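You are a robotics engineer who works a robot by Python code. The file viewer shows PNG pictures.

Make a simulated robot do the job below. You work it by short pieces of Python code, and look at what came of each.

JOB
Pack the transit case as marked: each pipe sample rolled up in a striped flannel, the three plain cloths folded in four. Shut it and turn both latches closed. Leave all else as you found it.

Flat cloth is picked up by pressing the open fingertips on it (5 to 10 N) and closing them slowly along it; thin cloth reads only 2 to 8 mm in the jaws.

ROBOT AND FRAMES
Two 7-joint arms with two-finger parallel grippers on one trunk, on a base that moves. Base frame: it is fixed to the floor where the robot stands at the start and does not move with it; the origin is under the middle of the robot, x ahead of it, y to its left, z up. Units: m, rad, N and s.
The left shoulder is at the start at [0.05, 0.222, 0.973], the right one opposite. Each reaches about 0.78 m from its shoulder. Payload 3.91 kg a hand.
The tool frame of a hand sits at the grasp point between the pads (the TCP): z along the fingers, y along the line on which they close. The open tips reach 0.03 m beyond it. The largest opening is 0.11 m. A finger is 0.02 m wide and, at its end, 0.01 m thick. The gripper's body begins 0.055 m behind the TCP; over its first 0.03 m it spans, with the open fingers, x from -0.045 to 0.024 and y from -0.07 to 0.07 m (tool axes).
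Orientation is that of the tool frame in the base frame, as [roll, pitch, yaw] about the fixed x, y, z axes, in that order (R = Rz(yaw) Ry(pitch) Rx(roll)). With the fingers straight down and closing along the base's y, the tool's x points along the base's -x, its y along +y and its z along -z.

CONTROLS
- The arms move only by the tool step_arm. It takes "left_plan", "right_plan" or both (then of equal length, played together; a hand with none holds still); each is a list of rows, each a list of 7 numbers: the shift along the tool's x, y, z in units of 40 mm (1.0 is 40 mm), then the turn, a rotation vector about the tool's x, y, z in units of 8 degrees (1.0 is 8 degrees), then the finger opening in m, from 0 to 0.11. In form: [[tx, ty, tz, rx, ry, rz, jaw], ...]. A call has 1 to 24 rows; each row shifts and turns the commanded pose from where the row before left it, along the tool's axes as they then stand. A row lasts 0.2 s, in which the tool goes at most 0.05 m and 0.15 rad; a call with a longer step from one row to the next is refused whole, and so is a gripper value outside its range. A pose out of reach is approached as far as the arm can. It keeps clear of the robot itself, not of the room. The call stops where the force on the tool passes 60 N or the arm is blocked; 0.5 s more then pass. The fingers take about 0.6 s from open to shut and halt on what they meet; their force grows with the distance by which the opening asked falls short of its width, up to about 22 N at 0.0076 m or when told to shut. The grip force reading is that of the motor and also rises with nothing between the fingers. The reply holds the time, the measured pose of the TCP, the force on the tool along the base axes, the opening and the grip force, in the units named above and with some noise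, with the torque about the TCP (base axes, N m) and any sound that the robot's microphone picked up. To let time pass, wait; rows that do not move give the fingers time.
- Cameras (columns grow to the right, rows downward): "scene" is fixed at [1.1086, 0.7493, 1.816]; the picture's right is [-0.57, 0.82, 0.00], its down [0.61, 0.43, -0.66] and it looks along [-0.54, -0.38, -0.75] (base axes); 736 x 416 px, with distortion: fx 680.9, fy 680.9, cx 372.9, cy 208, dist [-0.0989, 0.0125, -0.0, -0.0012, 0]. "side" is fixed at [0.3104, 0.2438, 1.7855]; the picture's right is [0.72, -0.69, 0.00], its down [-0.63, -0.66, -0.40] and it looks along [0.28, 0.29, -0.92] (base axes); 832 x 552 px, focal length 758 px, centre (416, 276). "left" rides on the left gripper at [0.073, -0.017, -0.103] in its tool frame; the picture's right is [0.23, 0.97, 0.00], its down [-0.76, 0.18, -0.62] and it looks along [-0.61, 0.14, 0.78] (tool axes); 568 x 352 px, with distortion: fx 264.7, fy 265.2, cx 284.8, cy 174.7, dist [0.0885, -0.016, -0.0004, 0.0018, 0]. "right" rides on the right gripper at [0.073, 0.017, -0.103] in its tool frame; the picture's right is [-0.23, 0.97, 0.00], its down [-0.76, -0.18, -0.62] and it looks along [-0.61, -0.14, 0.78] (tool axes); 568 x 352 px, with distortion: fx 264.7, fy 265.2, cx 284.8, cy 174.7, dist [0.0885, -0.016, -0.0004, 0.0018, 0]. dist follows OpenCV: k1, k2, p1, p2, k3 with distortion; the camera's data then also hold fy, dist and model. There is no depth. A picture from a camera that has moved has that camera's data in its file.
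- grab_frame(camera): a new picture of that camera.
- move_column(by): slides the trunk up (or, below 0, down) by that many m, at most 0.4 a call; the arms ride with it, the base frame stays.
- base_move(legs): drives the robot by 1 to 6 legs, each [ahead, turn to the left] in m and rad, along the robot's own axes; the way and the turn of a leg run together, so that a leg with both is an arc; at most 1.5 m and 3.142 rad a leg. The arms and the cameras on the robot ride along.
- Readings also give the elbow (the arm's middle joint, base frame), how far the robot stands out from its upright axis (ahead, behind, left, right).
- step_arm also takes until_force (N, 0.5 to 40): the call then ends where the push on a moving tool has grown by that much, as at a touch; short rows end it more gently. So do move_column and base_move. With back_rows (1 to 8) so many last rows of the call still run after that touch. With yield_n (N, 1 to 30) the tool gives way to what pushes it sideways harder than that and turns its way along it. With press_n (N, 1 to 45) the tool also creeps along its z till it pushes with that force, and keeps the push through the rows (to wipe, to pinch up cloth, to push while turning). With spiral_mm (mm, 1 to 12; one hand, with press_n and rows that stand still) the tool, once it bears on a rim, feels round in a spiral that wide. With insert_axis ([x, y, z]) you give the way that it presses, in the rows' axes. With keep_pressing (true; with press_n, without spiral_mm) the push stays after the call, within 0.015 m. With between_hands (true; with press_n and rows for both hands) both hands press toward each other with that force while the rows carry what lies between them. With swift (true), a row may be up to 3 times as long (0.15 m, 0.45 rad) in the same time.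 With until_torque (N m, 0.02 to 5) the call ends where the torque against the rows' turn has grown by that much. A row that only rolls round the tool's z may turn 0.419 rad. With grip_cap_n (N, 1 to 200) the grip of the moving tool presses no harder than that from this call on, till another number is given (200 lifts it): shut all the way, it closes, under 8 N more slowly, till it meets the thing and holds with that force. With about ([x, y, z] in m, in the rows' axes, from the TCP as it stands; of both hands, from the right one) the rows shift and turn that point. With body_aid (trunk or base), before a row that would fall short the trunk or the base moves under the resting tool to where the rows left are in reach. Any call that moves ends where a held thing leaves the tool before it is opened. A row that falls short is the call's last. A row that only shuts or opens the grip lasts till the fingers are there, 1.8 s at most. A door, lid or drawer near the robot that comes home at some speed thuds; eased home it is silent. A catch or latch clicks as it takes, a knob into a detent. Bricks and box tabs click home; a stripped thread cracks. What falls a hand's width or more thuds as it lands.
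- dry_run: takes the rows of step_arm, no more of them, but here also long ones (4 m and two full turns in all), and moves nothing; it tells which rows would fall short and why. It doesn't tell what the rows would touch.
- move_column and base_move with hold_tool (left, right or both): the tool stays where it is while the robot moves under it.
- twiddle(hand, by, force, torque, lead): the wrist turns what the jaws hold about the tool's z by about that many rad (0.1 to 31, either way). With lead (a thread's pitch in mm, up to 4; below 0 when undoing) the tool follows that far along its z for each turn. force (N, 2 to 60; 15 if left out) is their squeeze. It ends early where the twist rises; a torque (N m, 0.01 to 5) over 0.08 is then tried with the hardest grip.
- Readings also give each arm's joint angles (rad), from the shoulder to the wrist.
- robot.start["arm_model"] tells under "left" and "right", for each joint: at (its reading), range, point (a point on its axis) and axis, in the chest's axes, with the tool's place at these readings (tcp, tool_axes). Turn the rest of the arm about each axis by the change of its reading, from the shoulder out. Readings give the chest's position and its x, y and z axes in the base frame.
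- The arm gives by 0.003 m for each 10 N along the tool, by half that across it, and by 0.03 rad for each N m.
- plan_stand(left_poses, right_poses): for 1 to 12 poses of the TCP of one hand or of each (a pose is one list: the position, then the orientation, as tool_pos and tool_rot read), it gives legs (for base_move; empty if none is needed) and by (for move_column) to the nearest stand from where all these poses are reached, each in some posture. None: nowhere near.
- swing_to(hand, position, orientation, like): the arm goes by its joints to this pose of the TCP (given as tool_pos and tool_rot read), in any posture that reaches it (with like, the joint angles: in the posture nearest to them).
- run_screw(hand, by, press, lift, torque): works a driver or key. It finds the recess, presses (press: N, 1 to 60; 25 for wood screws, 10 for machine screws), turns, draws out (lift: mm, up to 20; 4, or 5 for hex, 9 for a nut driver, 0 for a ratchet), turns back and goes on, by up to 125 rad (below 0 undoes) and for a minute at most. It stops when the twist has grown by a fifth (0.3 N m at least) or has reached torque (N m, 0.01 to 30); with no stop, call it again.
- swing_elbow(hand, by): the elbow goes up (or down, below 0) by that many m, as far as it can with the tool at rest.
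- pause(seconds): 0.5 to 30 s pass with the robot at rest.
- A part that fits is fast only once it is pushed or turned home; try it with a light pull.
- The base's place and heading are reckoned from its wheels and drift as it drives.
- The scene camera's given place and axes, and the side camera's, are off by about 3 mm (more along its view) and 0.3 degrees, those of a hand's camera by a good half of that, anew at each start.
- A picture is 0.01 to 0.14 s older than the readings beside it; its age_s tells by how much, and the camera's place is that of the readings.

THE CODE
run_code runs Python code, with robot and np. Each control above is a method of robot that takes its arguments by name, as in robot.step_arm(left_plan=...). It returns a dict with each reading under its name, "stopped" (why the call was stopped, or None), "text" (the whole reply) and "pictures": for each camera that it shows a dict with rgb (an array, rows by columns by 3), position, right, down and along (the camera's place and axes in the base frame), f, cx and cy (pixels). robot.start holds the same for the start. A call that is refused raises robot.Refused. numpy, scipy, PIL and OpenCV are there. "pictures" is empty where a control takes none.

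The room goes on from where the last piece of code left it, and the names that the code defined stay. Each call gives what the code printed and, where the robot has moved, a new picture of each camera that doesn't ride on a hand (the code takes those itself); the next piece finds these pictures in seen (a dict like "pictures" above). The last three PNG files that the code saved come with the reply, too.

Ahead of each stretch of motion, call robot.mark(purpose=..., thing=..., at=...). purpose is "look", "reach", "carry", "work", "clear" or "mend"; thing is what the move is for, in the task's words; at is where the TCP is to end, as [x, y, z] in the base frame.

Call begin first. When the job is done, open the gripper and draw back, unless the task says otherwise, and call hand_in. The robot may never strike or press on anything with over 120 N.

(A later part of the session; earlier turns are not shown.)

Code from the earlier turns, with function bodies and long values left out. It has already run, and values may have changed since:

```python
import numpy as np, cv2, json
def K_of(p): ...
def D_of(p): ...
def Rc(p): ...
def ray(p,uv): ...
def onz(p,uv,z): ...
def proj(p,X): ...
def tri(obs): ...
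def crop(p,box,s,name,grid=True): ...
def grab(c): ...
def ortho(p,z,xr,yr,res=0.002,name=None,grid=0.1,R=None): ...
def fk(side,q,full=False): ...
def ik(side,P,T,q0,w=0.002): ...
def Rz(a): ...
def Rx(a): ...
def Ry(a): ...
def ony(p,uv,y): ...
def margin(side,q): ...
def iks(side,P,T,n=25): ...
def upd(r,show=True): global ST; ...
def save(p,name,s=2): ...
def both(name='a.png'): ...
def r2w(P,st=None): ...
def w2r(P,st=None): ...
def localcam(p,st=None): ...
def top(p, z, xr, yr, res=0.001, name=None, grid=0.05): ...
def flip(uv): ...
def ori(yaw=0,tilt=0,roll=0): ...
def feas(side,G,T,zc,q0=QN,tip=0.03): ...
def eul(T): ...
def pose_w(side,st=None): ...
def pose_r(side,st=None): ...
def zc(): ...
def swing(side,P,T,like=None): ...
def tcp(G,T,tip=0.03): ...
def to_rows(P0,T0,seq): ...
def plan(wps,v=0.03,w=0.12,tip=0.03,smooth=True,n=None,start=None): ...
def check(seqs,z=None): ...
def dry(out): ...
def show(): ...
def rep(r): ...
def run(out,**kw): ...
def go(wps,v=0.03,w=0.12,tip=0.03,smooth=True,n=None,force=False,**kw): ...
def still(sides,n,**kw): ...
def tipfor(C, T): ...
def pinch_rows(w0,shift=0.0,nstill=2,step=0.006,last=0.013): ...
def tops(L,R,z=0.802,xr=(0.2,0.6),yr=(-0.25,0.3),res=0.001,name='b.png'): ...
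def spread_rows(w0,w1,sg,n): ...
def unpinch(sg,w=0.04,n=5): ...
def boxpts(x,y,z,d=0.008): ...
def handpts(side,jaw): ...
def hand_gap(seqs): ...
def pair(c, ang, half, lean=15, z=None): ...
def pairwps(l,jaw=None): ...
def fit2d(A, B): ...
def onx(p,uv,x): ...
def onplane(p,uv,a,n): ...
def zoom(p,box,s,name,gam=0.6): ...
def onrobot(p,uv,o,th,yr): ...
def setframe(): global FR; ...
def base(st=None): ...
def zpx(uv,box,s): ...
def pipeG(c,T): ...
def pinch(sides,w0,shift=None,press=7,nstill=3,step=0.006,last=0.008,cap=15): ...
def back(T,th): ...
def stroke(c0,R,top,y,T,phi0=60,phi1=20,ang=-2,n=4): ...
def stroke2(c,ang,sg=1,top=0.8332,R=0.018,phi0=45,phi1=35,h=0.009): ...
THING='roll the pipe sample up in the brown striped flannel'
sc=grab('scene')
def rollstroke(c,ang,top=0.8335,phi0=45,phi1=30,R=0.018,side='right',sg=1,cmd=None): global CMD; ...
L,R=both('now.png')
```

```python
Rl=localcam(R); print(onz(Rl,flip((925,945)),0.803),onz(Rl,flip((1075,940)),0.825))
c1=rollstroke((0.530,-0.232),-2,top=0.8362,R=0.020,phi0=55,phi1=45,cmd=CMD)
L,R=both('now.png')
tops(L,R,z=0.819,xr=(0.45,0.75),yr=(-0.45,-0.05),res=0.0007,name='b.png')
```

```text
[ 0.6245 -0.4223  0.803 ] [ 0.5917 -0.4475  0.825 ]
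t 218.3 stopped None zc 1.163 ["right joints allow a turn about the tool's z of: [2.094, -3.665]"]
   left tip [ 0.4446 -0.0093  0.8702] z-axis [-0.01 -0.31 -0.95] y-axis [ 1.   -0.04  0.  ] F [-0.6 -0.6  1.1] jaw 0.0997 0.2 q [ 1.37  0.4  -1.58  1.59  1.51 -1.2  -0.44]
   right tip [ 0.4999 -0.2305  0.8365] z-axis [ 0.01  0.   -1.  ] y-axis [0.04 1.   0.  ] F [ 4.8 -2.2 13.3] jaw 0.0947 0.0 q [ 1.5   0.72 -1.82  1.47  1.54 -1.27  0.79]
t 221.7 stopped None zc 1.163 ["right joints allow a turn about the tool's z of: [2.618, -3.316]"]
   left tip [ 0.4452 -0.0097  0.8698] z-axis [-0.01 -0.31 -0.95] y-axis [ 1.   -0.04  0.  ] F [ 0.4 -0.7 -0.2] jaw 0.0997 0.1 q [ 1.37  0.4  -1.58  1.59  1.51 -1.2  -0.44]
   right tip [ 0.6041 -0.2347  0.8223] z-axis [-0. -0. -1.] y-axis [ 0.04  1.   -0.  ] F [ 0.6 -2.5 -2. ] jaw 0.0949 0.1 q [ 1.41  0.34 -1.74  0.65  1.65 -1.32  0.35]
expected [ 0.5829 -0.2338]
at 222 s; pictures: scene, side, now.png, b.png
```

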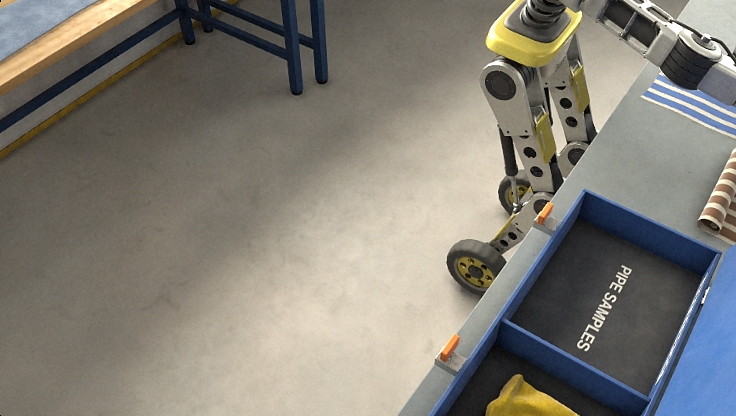

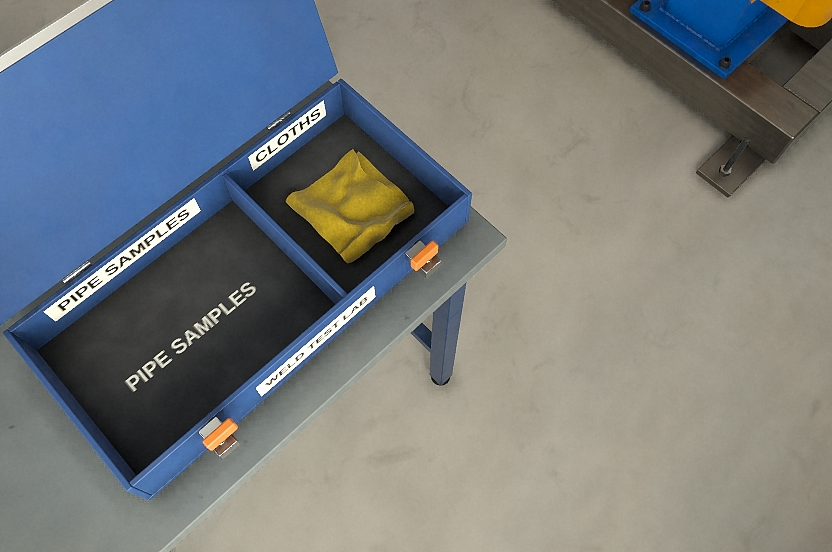

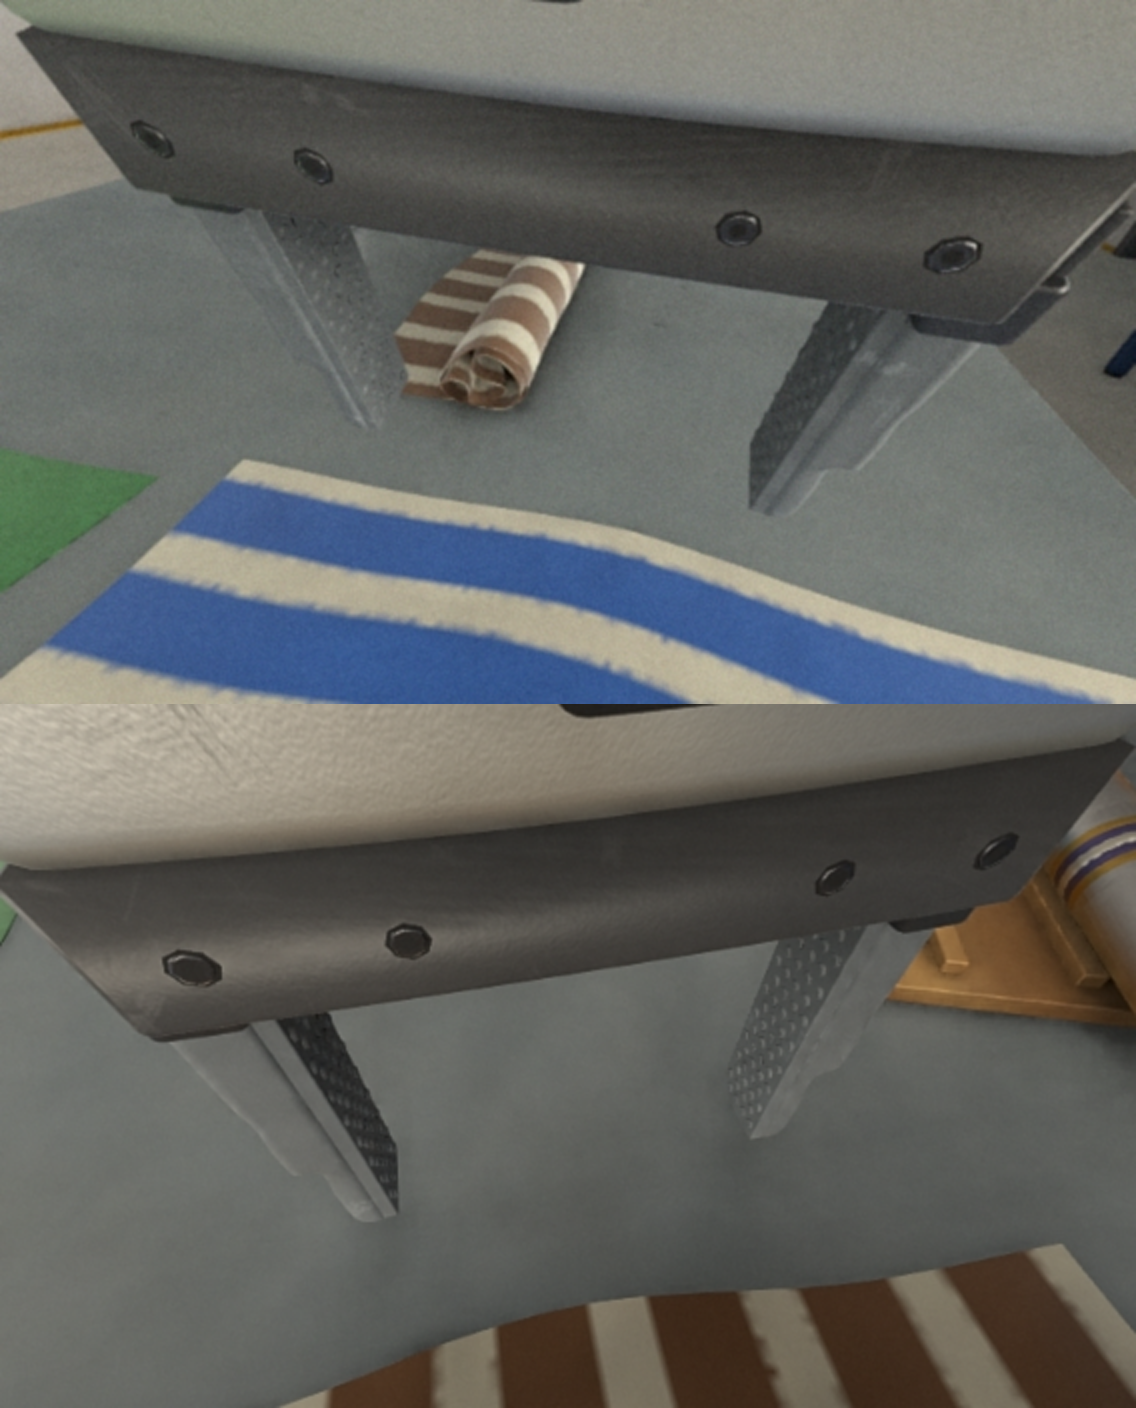

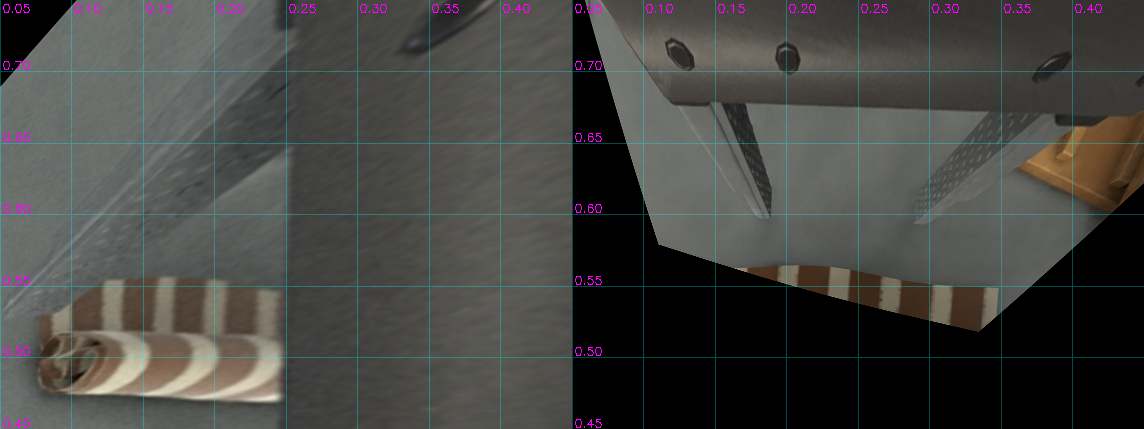

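```python
def rollstroke(c,ang,top=0.8335,phi0=45,phi1=30,R=0.018,side='right',sg=1,cmd=None,lift=0.024):
    global CMD
    T=ori(ang,0)
    pts,c1=stroke2(c,ang,sg=sg,top=top,R=R,phi0=phi0,phi1=phi1)
    e=sg*np.array([np.cos(np.radians(ang)),np.sin(np.radians(ang)),0])
    P,Tm=pose_r(side); G=P+0.03*Tm[:,2]; zz=top+lift
    d=np.array([0,0,G[2]-cmd]) if cmd else np.zeros(3)
    robot.mark(purpose='work',thing=THING,at=r2w(pts[-1]+[0,0,0.03]).tolist())
    go({side:[(np.r_[(G+e*0.003)[:2],zz-0.004]+d,T),(np.r_[((G+pts[0])/2)[:2],zz+0.002]+d,T),(np.r_[(pts[0]-e*0.006)[:2],zz-0.004]+d,T),(pts[0]-e*0.008+[0,0,0.002]+d,T)]},v=0.018)
    P,Tm=pose_r(side); G=P+0.03*Tm[:,2]
    if G[2]-pts[0][2]>0.0045: print('landed on the roll?'); CMD=pts[0][2]+0.002; return None
    go({side:[(p,T) for p in pts]},v=0.008,smooth=False)
    CMD=pts[-1][2]
    print('expected',c1)
    return c1
c1=rollstroke((0.491,-0.230),-2,top=0.8362,R=0.020,phi0=50,phi1=25)
L,R=both('now.png')
tops(L,R,z=0.819,xr=(0.40,0.70),yr=(-0.40,-0.05),res=0.0006,name='b.png')
```

```text
t 224.5 stopped None zc 1.164 ["right joints allow a turn about the tool's z of: [2.094, -3.84]"]
   left tip [ 0.4452 -0.0097  0.8697] z-axis [-0.01 -0.31 -0.95] y-axis [ 1.   -0.04  0.  ] F [ 1.1 -0.4  0. ] jaw 0.0997 0.1 q [ 1.37  0.4  -1.58  1.59  1.51 -1.2  -0.44]
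   right tip [ 0.4584 -0.2305  0.8307] z-axis [-0.   -0.01 -1.  ] y-axis [ 0.04  1.   -0.01] F [ 0.3 -2.   1.1] jaw 0.0949 0.0 q [ 1.5   0.81 -1.85  1.66  1.48 -1.25  0.91]
t 227.4 stopped None zc 1.164 ["right joints allow a turn about the tool's z of: [2.443, -3.491]"]
   left tip [ 0.4449 -0.0095  0.8699] z-axis [-0.01 -0.31 -0.95] y-axis [ 1.   -0.04  0.  ] F [ 0.7  0.9 -0.9] jaw 0.0997 0.1 q [ 1.37  0.4  -1.58  1.59  1.51 -1.2  -0.44]
   right tip [ 0.5533 -0.231   0.8375] z-axis [-0.  0. -1.] y-axis [0.04 1.   0.  ] F [ 1.1 -0.2  1.8] jaw 0.0947 0.0 q [ 1.48  0.57 -1.78  1.14  1.61 -1.3   0.61]
expected [ 0.5352 -0.2315]
at 227 s; pictures: scene, side, now.png, b.png
```

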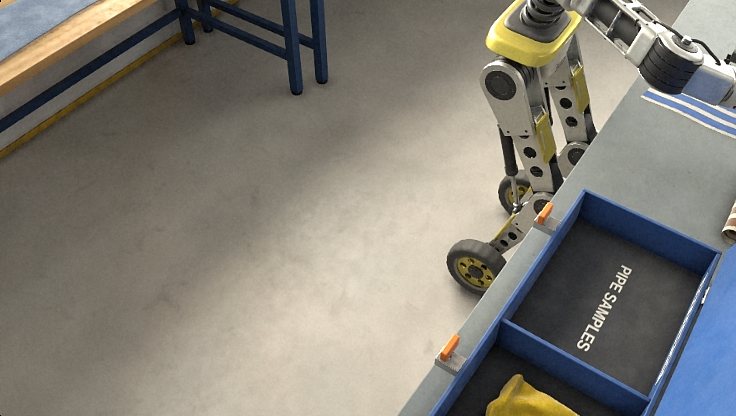

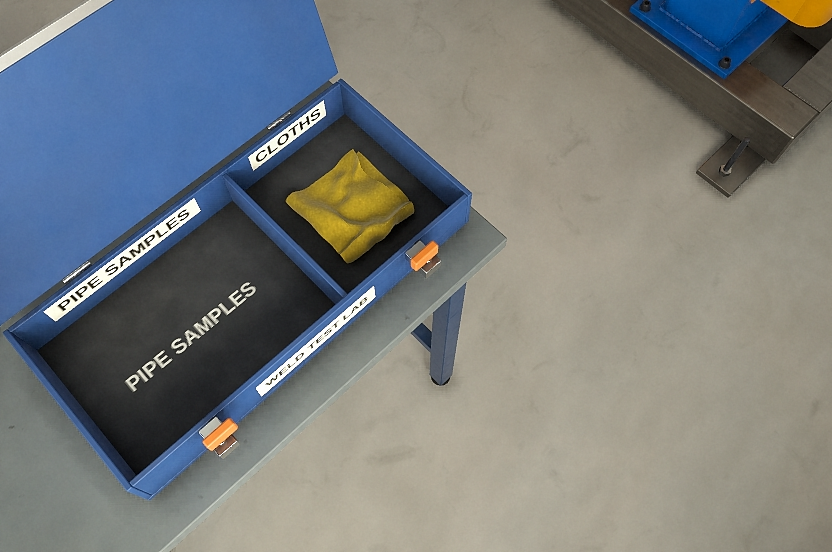

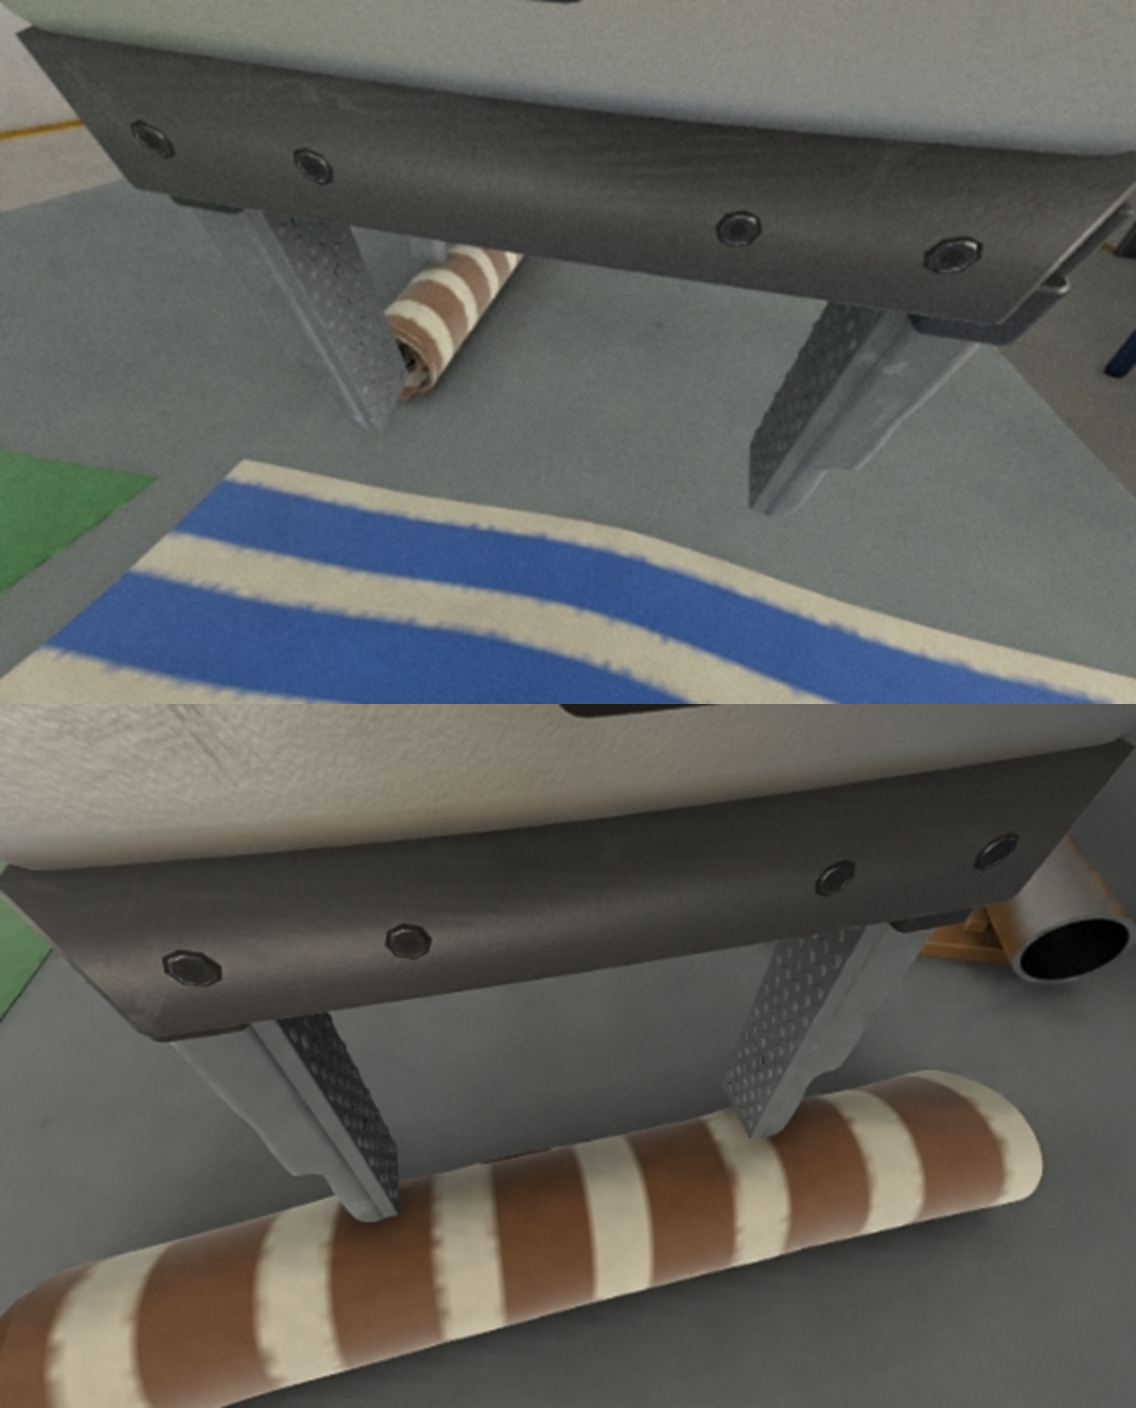

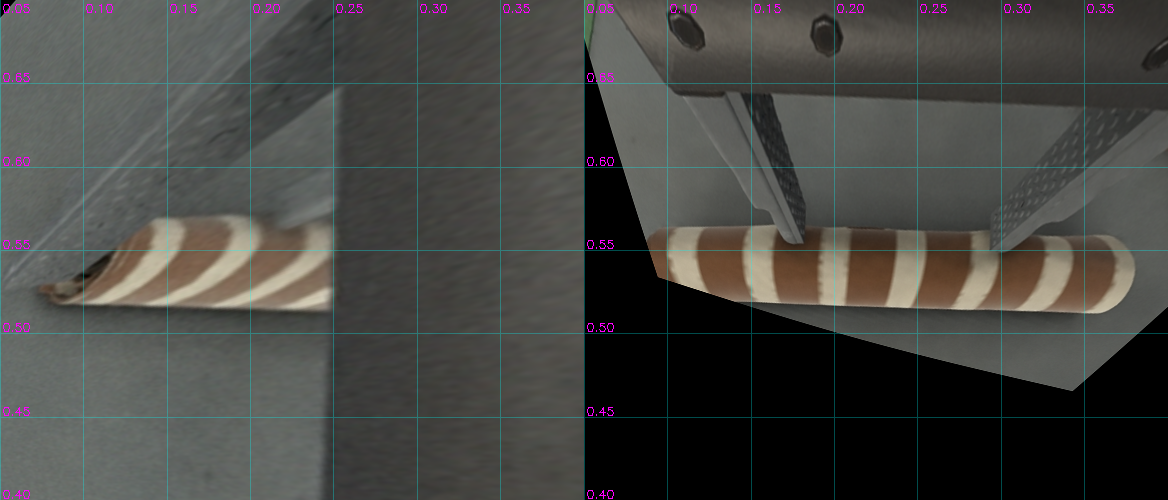

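```python
c1=rollstroke((0.539,-0.232),-1.5,top=0.8366,R=0.0205,phi0=32,phi1=1,cmd=CMD,lift=0.022)
L,R=both('now.png')
tops(L,R,z=0.819,xr=(0.45,0.70),yr=(-0.42,-0.05),res=0.0006,name='b.png')
```

```text
t 228.8 stopped None zc 1.164 ["right joints allow a turn about the tool's z of: [2.269, -3.665]"]
   left tip [ 0.4452 -0.0096  0.8697] z-axis [-0.01 -0.31 -0.95] y-axis [ 1.   -0.04  0.  ] F [ 0.3  0.3 -0.8] jaw 0.0997 0.2 q [ 1.37  0.4  -1.58  1.59  1.51 -1.2  -0.44]
   right tip [ 0.5108 -0.2316  0.8358] z-axis [ 0. -0. -1.] y-axis [ 0.03  1.   -0.  ] F [ 2.9 -0.6 -2.9] jaw 0.0949 0.0 q [ 1.5   0.69 -1.82  1.41  1.56 -1.27  0.75]
t 231.0 stopped None zc 1.164 ["right joints allow a turn about the tool's z of: [2.443, -3.491]"]
   left tip [ 0.4449 -0.0095  0.8698] z-axis [-0.01 -0.31 -0.95] y-axis [ 1.   -0.04  0.  ] F [ 0.2  0.6 -1.2] jaw 0.0997 0.0 q [ 1.37  0.4  -1.58  1.59  1.51 -1.2  -0.44]
   right tip [ 0.5786 -0.233   0.8389] z-axis [-0.  0. -1.] y-axis [0.03 1.   0.  ] F [ 0.1 -0.3  2. ] jaw 0.0949 0.1 q [ 1.46  0.48 -1.75  0.94  1.63 -1.32  0.49]
expected [ 0.5688 -0.2328]
at 231 s; pictures: scene, side, now.png, b.png
```

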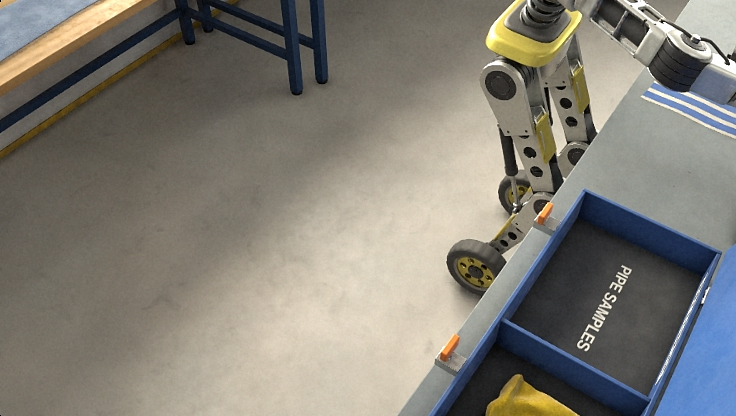

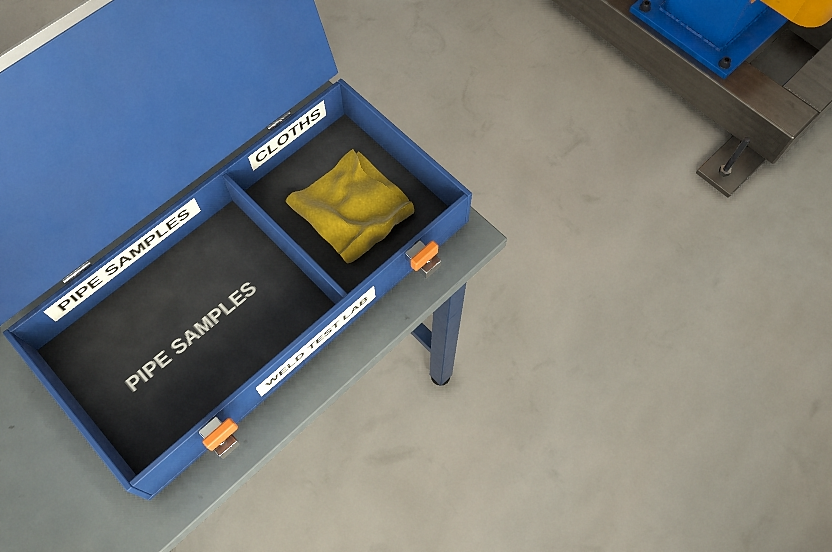

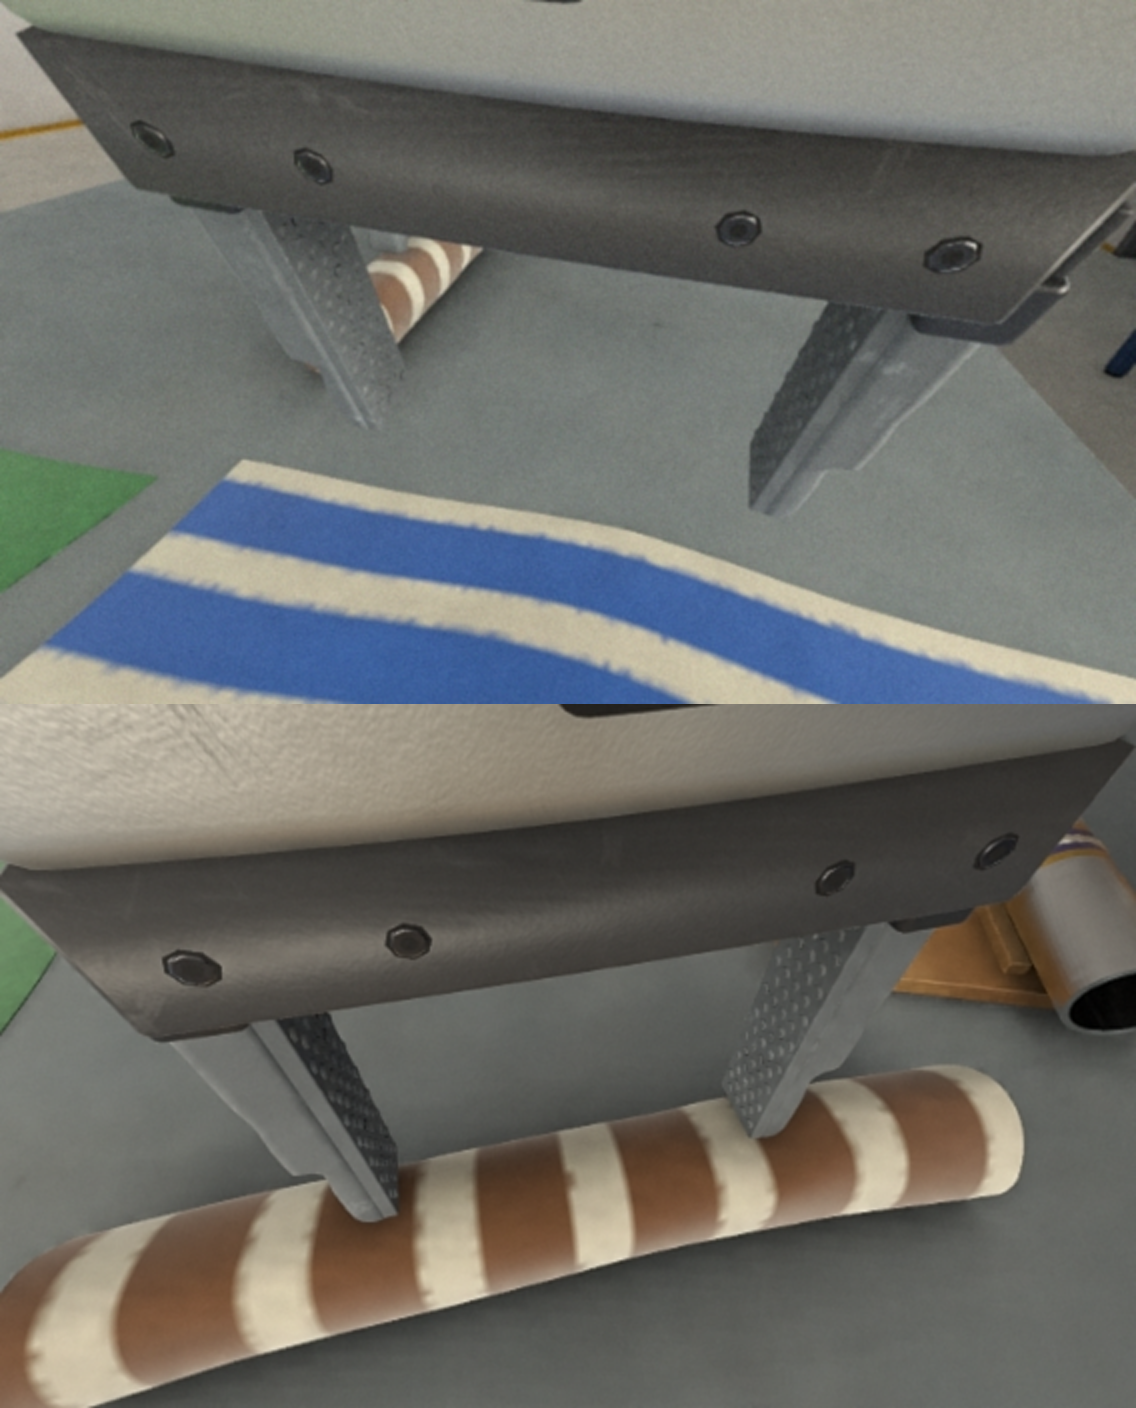

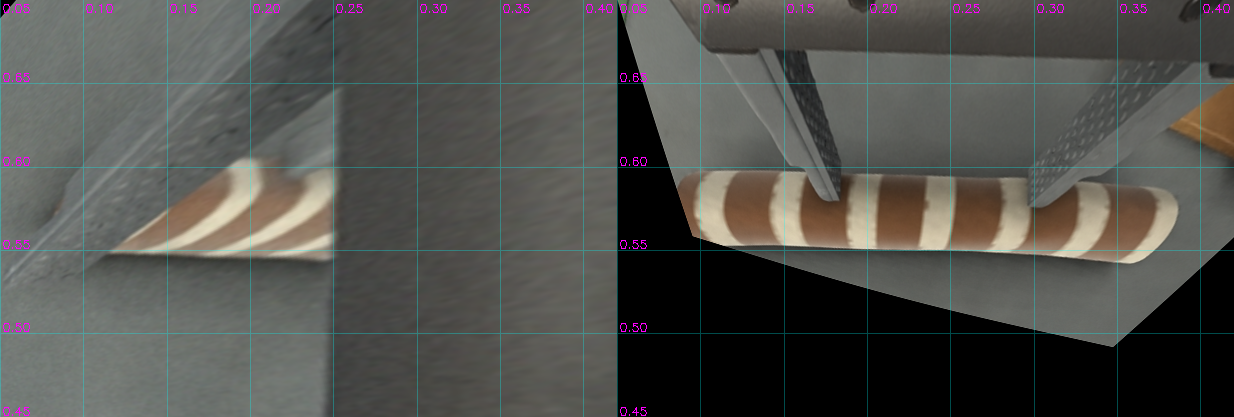

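```python
TG=ori(-91.5,0)
c=np.array([0.572,-0.234])
robot.mark(purpose='reach',thing='pipe sample rolled in the brown flannel',at=r2w([*c,0.835]).tolist())
d=np.array([0,0,0.002])
w={'right':[(np.r_[0.578,-0.233,0.862]+d,ori(-8,0),0.095),(np.r_[0.574,-0.234,0.868]+d,ori(-50,0),0.088),(np.r_[c,0.858]+d,ori(-88,0),0.08)]}
out,seqs=plan(w,v=0.02,w=0.14)
print(check(seqs))
go(w,v=0.02,w=0.14)
L,R=both('now.png')
tops(L,R,z=0.819,xr=(0.45,0.70),yr=(-0.42,-0.05),res=0.0006,name='b.png')
```

```text
{'right': (np.float64(0.0), np.float64(0.64), array([ 1.51,  0.52, -1.78,  1.03,  1.65, -1.34,  2.05]))}
t 233.8 stopped None zc 1.165 ["right joints allow a turn about the tool's z of: [0.873, -5.061]"]
   left tip [ 0.4451 -0.0096  0.8698] z-axis [-0.01 -0.31 -0.95] y-axis [ 1.   -0.04  0.  ] F [ 0.5 -0.3 -0.3] jaw 0.0997 0.2 q [ 1.37  0.4  -1.58  1.59  1.51 -1.2  -0.44]
   right tip [ 0.5712 -0.2341  0.8579] z-axis [-0. -0. -1.] y-axis [ 1.    0.03 -0.  ] F [ 1.4 -0.5 -2.1] jaw 0.0798 0.0 q [ 1.51  0.52 -1.79  1.04  1.66 -1.33  2.05]
at 234 s; pictures: scene, side, now.png, b.png
```

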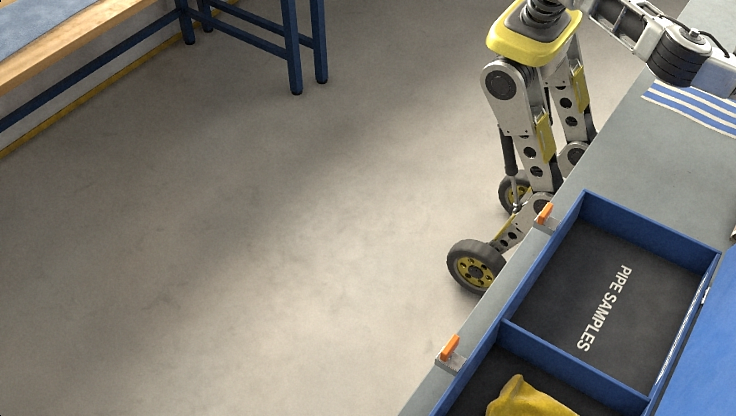

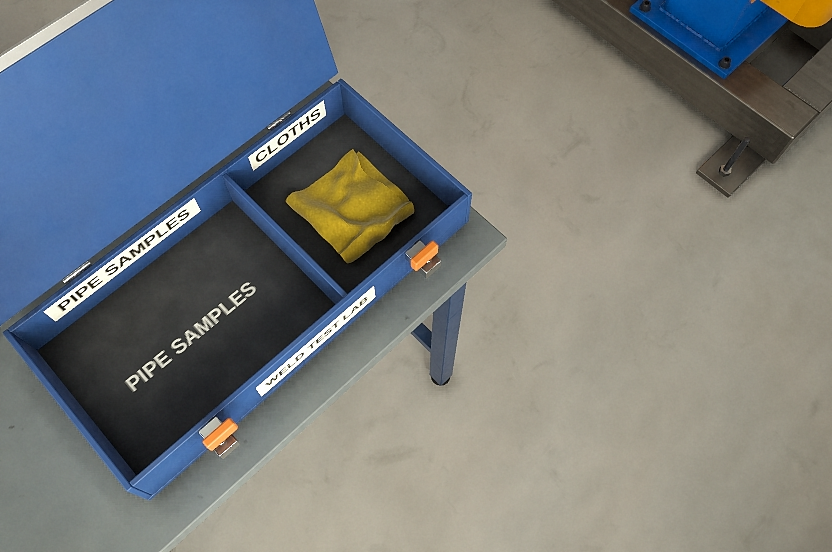

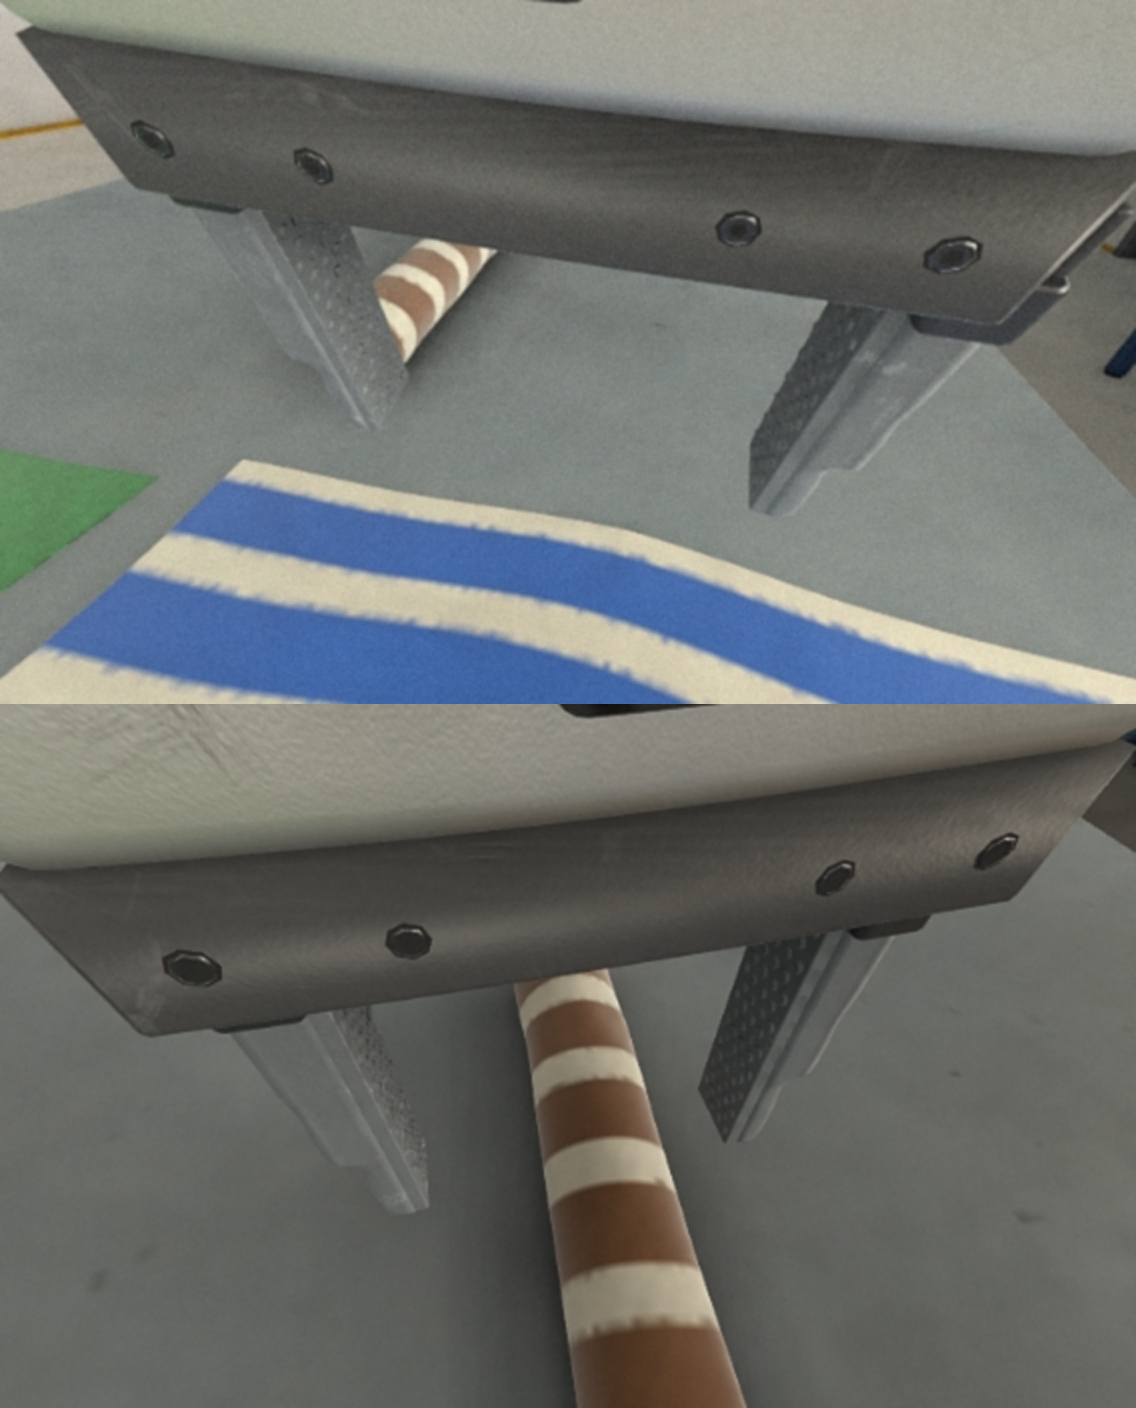

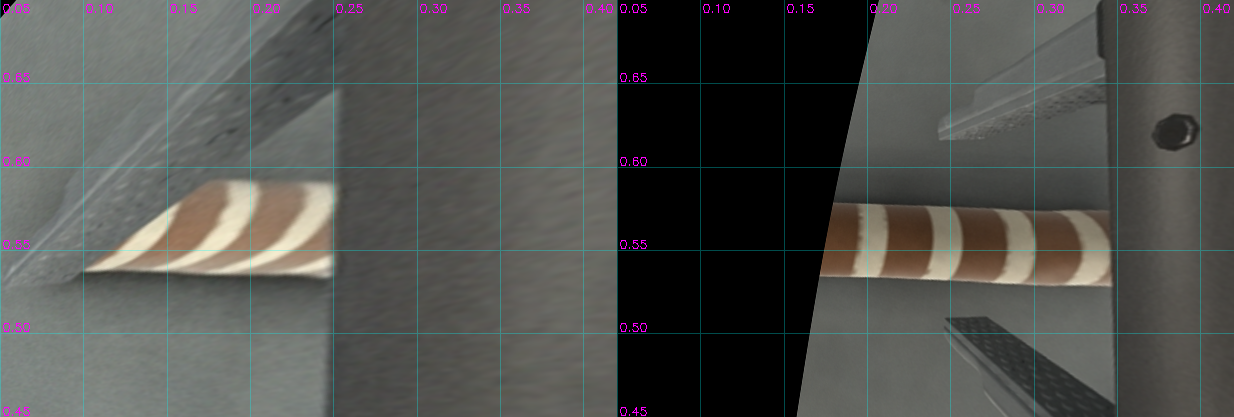

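```python
c=np.array([0.557,-0.232])
robot.mark(purpose='reach',thing='pipe sample rolled in the brown flannel',at=r2w([*c,0.835]).tolist())
go({'right':[(np.r_[c,0.845],TG,0.076),(np.r_[c,0.8055],TG,0.07)]},v=0.018)
run({'right':[[0,0,0,0,0,0,0.052],[0,0,0,0,0,0,0.0]]},grip_cap_n=200)
```

```text
t 235.2 stopped None zc 1.164 ["right joints allow a turn about the tool's z of: [0.873, -5.061]"]
   left tip [ 0.4452 -0.0097  0.8698] z-axis [-0.01 -0.31 -0.95] y-axis [ 1.   -0.04  0.  ] F [ 0.4 -0.1 -0.2] jaw 0.0997 0.1 q [ 1.37  0.4  -1.58  1.59  1.51 -1.2  -0.44]
   right tip [ 0.5573 -0.2322  0.805 ] z-axis [ 0. -0. -1.] y-axis [ 1.   -0.02  0.  ] F [ 1.2 -1.2 -1.4] jaw 0.069 0.0 q [ 1.43  0.52 -1.84  1.06  1.63 -1.22  2.13]
t 236.5 stopped None zc 1.164 ["right joints allow a turn about the tool's z of: [0.873, -5.061]"]
   left tip [ 0.4451 -0.0096  0.8697] z-axis [-0.01 -0.31 -0.95] y-axis [ 1.   -0.04  0.  ] F [ 0.4 -0.  -0.2] jaw 0.0997 0.0 q [ 1.37  0.4  -1.58  1.59  1.51 -1.2  -0.44]
   right tip [ 0.5576 -0.2322  0.8059] z-axis [ 0. -0. -1.] y-axis [ 1.   -0.02  0.  ] F [ 1.7 -1.2 -0.5] jaw 0.0381 22.2 q [ 1.44  0.52 -1.83  1.06  1.63 -1.22  2.13]
at 237 s; pictures: scene, side
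```

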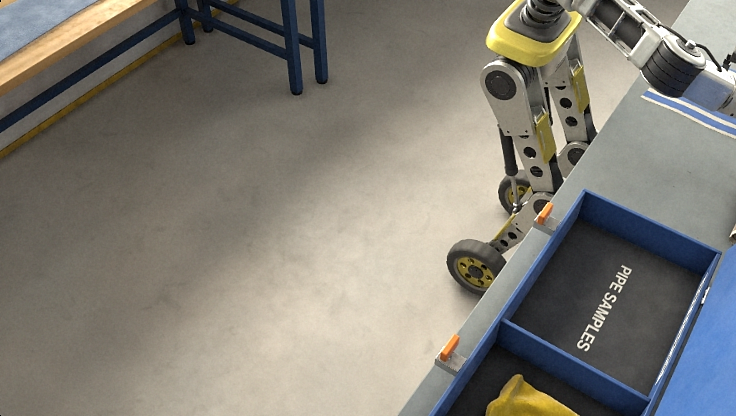

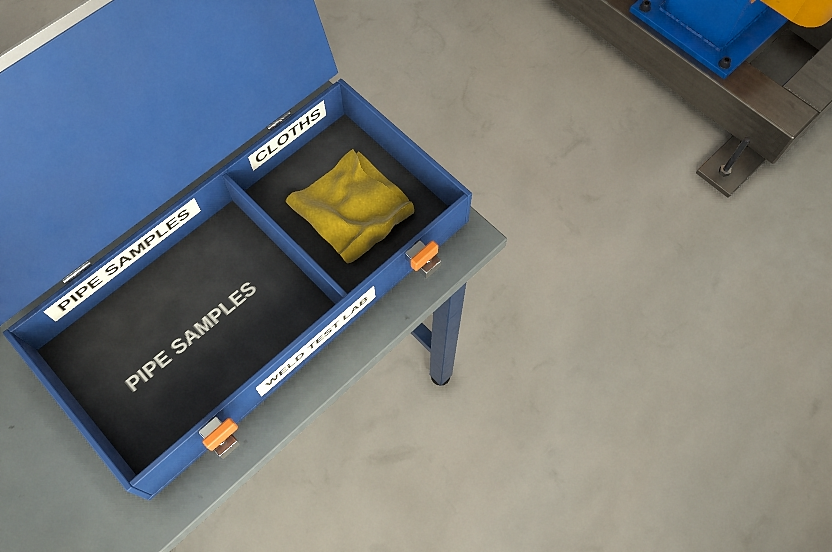

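```python
robot.mark(purpose='carry',thing='pipe sample rolled in the brown flannel',at=r2w([0.425,-0.66,0.843]).tolist())
w={'right':[([0.553,-0.232,0.835],TG),([0.50,-0.245,0.895],TG),([0.44,-0.33,0.925],TG),([0.425,-0.50,0.928],TG),([0.428,-0.658,0.915],TG)]}
out,seqs=plan(w,v=0.03)
print(check(seqs))
go(w,v=0.03)
L,R=both('now.png')
```

```text
{'right': (np.float64(0.0), np.float64(0.46), array([ 1.58,  1.09, -1.81,  0.49,  1.78, -1.47,  0.99]))}
t 240.8 stopped None zc 1.163 ["right joints allow a turn about the tool's z of: [1.92, -4.014]"]
   left tip [ 0.4451 -0.0097  0.8698] z-axis [-0.01 -0.31 -0.95] y-axis [ 1.   -0.04  0.  ] F [ 1.2  0.2 -0.9] jaw 0.0997 0.0 q [ 1.37  0.4  -1.58  1.59  1.51 -1.2  -0.44]
   right tip [ 0.427  -0.6572  0.9138] z-axis [ 0. -0. -1.] y-axis [ 1.   -0.03  0.  ] F [ 3.2 -0.9 -3.2] jaw 0.0379 21.8 q [ 1.59  1.11 -1.82  0.52  1.78 -1.46  1.  ]
at 241 s; pictures: scene, side, now.png
```

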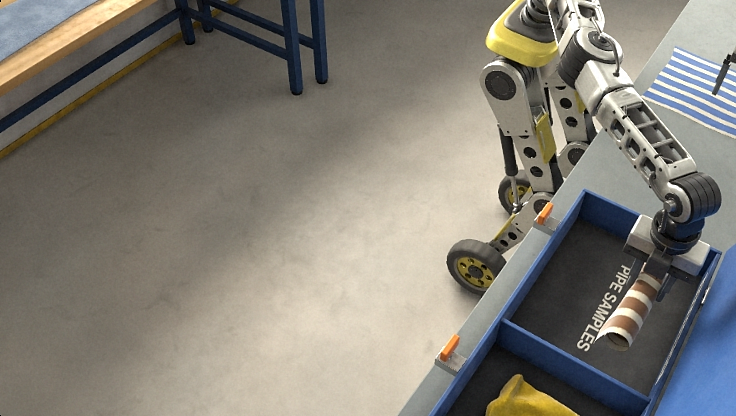

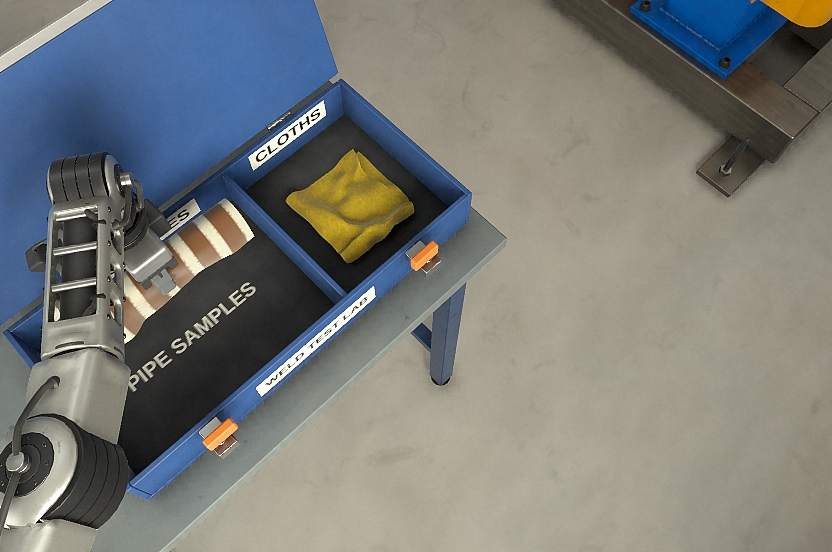

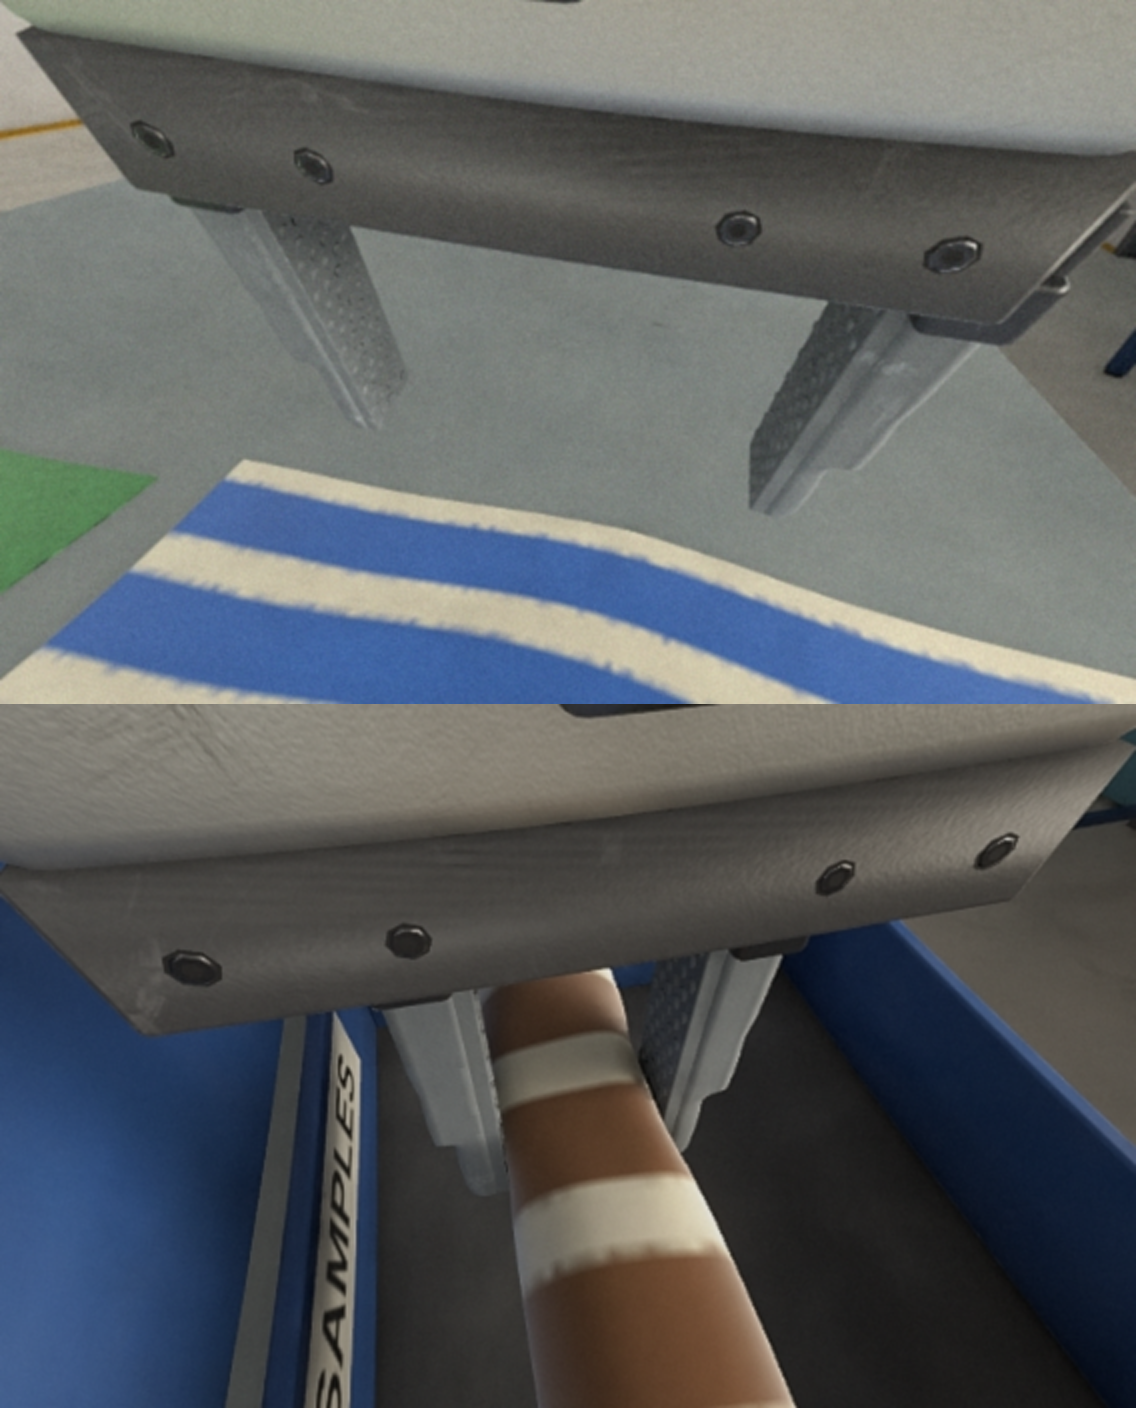

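```python
sc=grab('scene'); sd=grab('side'); Rl=localcam(R)
crop(sc,(570,250,700,370),7,'a.png'); crop(sd,(100,180,280,350),5,'c.png')
print('roll right end top (scene z=.945)',onz(sc,(622,331),0.945),' side',onz(sd,(228,205),0.945))
print(tri([(sc,(621,331)),(sd,(232,204))]))
print('floor front', onz(Rl,flip((800,1020)),0.808),onz(Rl,flip((1100,1400)),0.808),'floor back',onz(Rl,flip((378,1100)),0.808),onz(Rl,flip((378,1400)),0.808),'divider foot',onz(Rl,flip((635,985)),0.808),onz(Rl,flip((430,1005)),0.808))
```

```text
roll right end top (scene z=.945) [0.4619 0.7513 0.945 ]  side [0.4631 0.746  0.945 ]
(array([0.466 , 0.7472, 0.9454]), [array([-2.5,  0.4]), array([-2.8, -1.1])])
floor front [ 0.254  -0.7622  0.808 ] [ 0.2508 -0.5687  0.808 ] floor back [ 0.5024 -0.768   0.808 ] [ 0.506  -0.6313  0.808 ] divider foot [ 0.3391 -0.8167  0.808 ] [ 0.4686 -0.8323  0.808 ]
at 241 s; pictures: a.png, c.png
```

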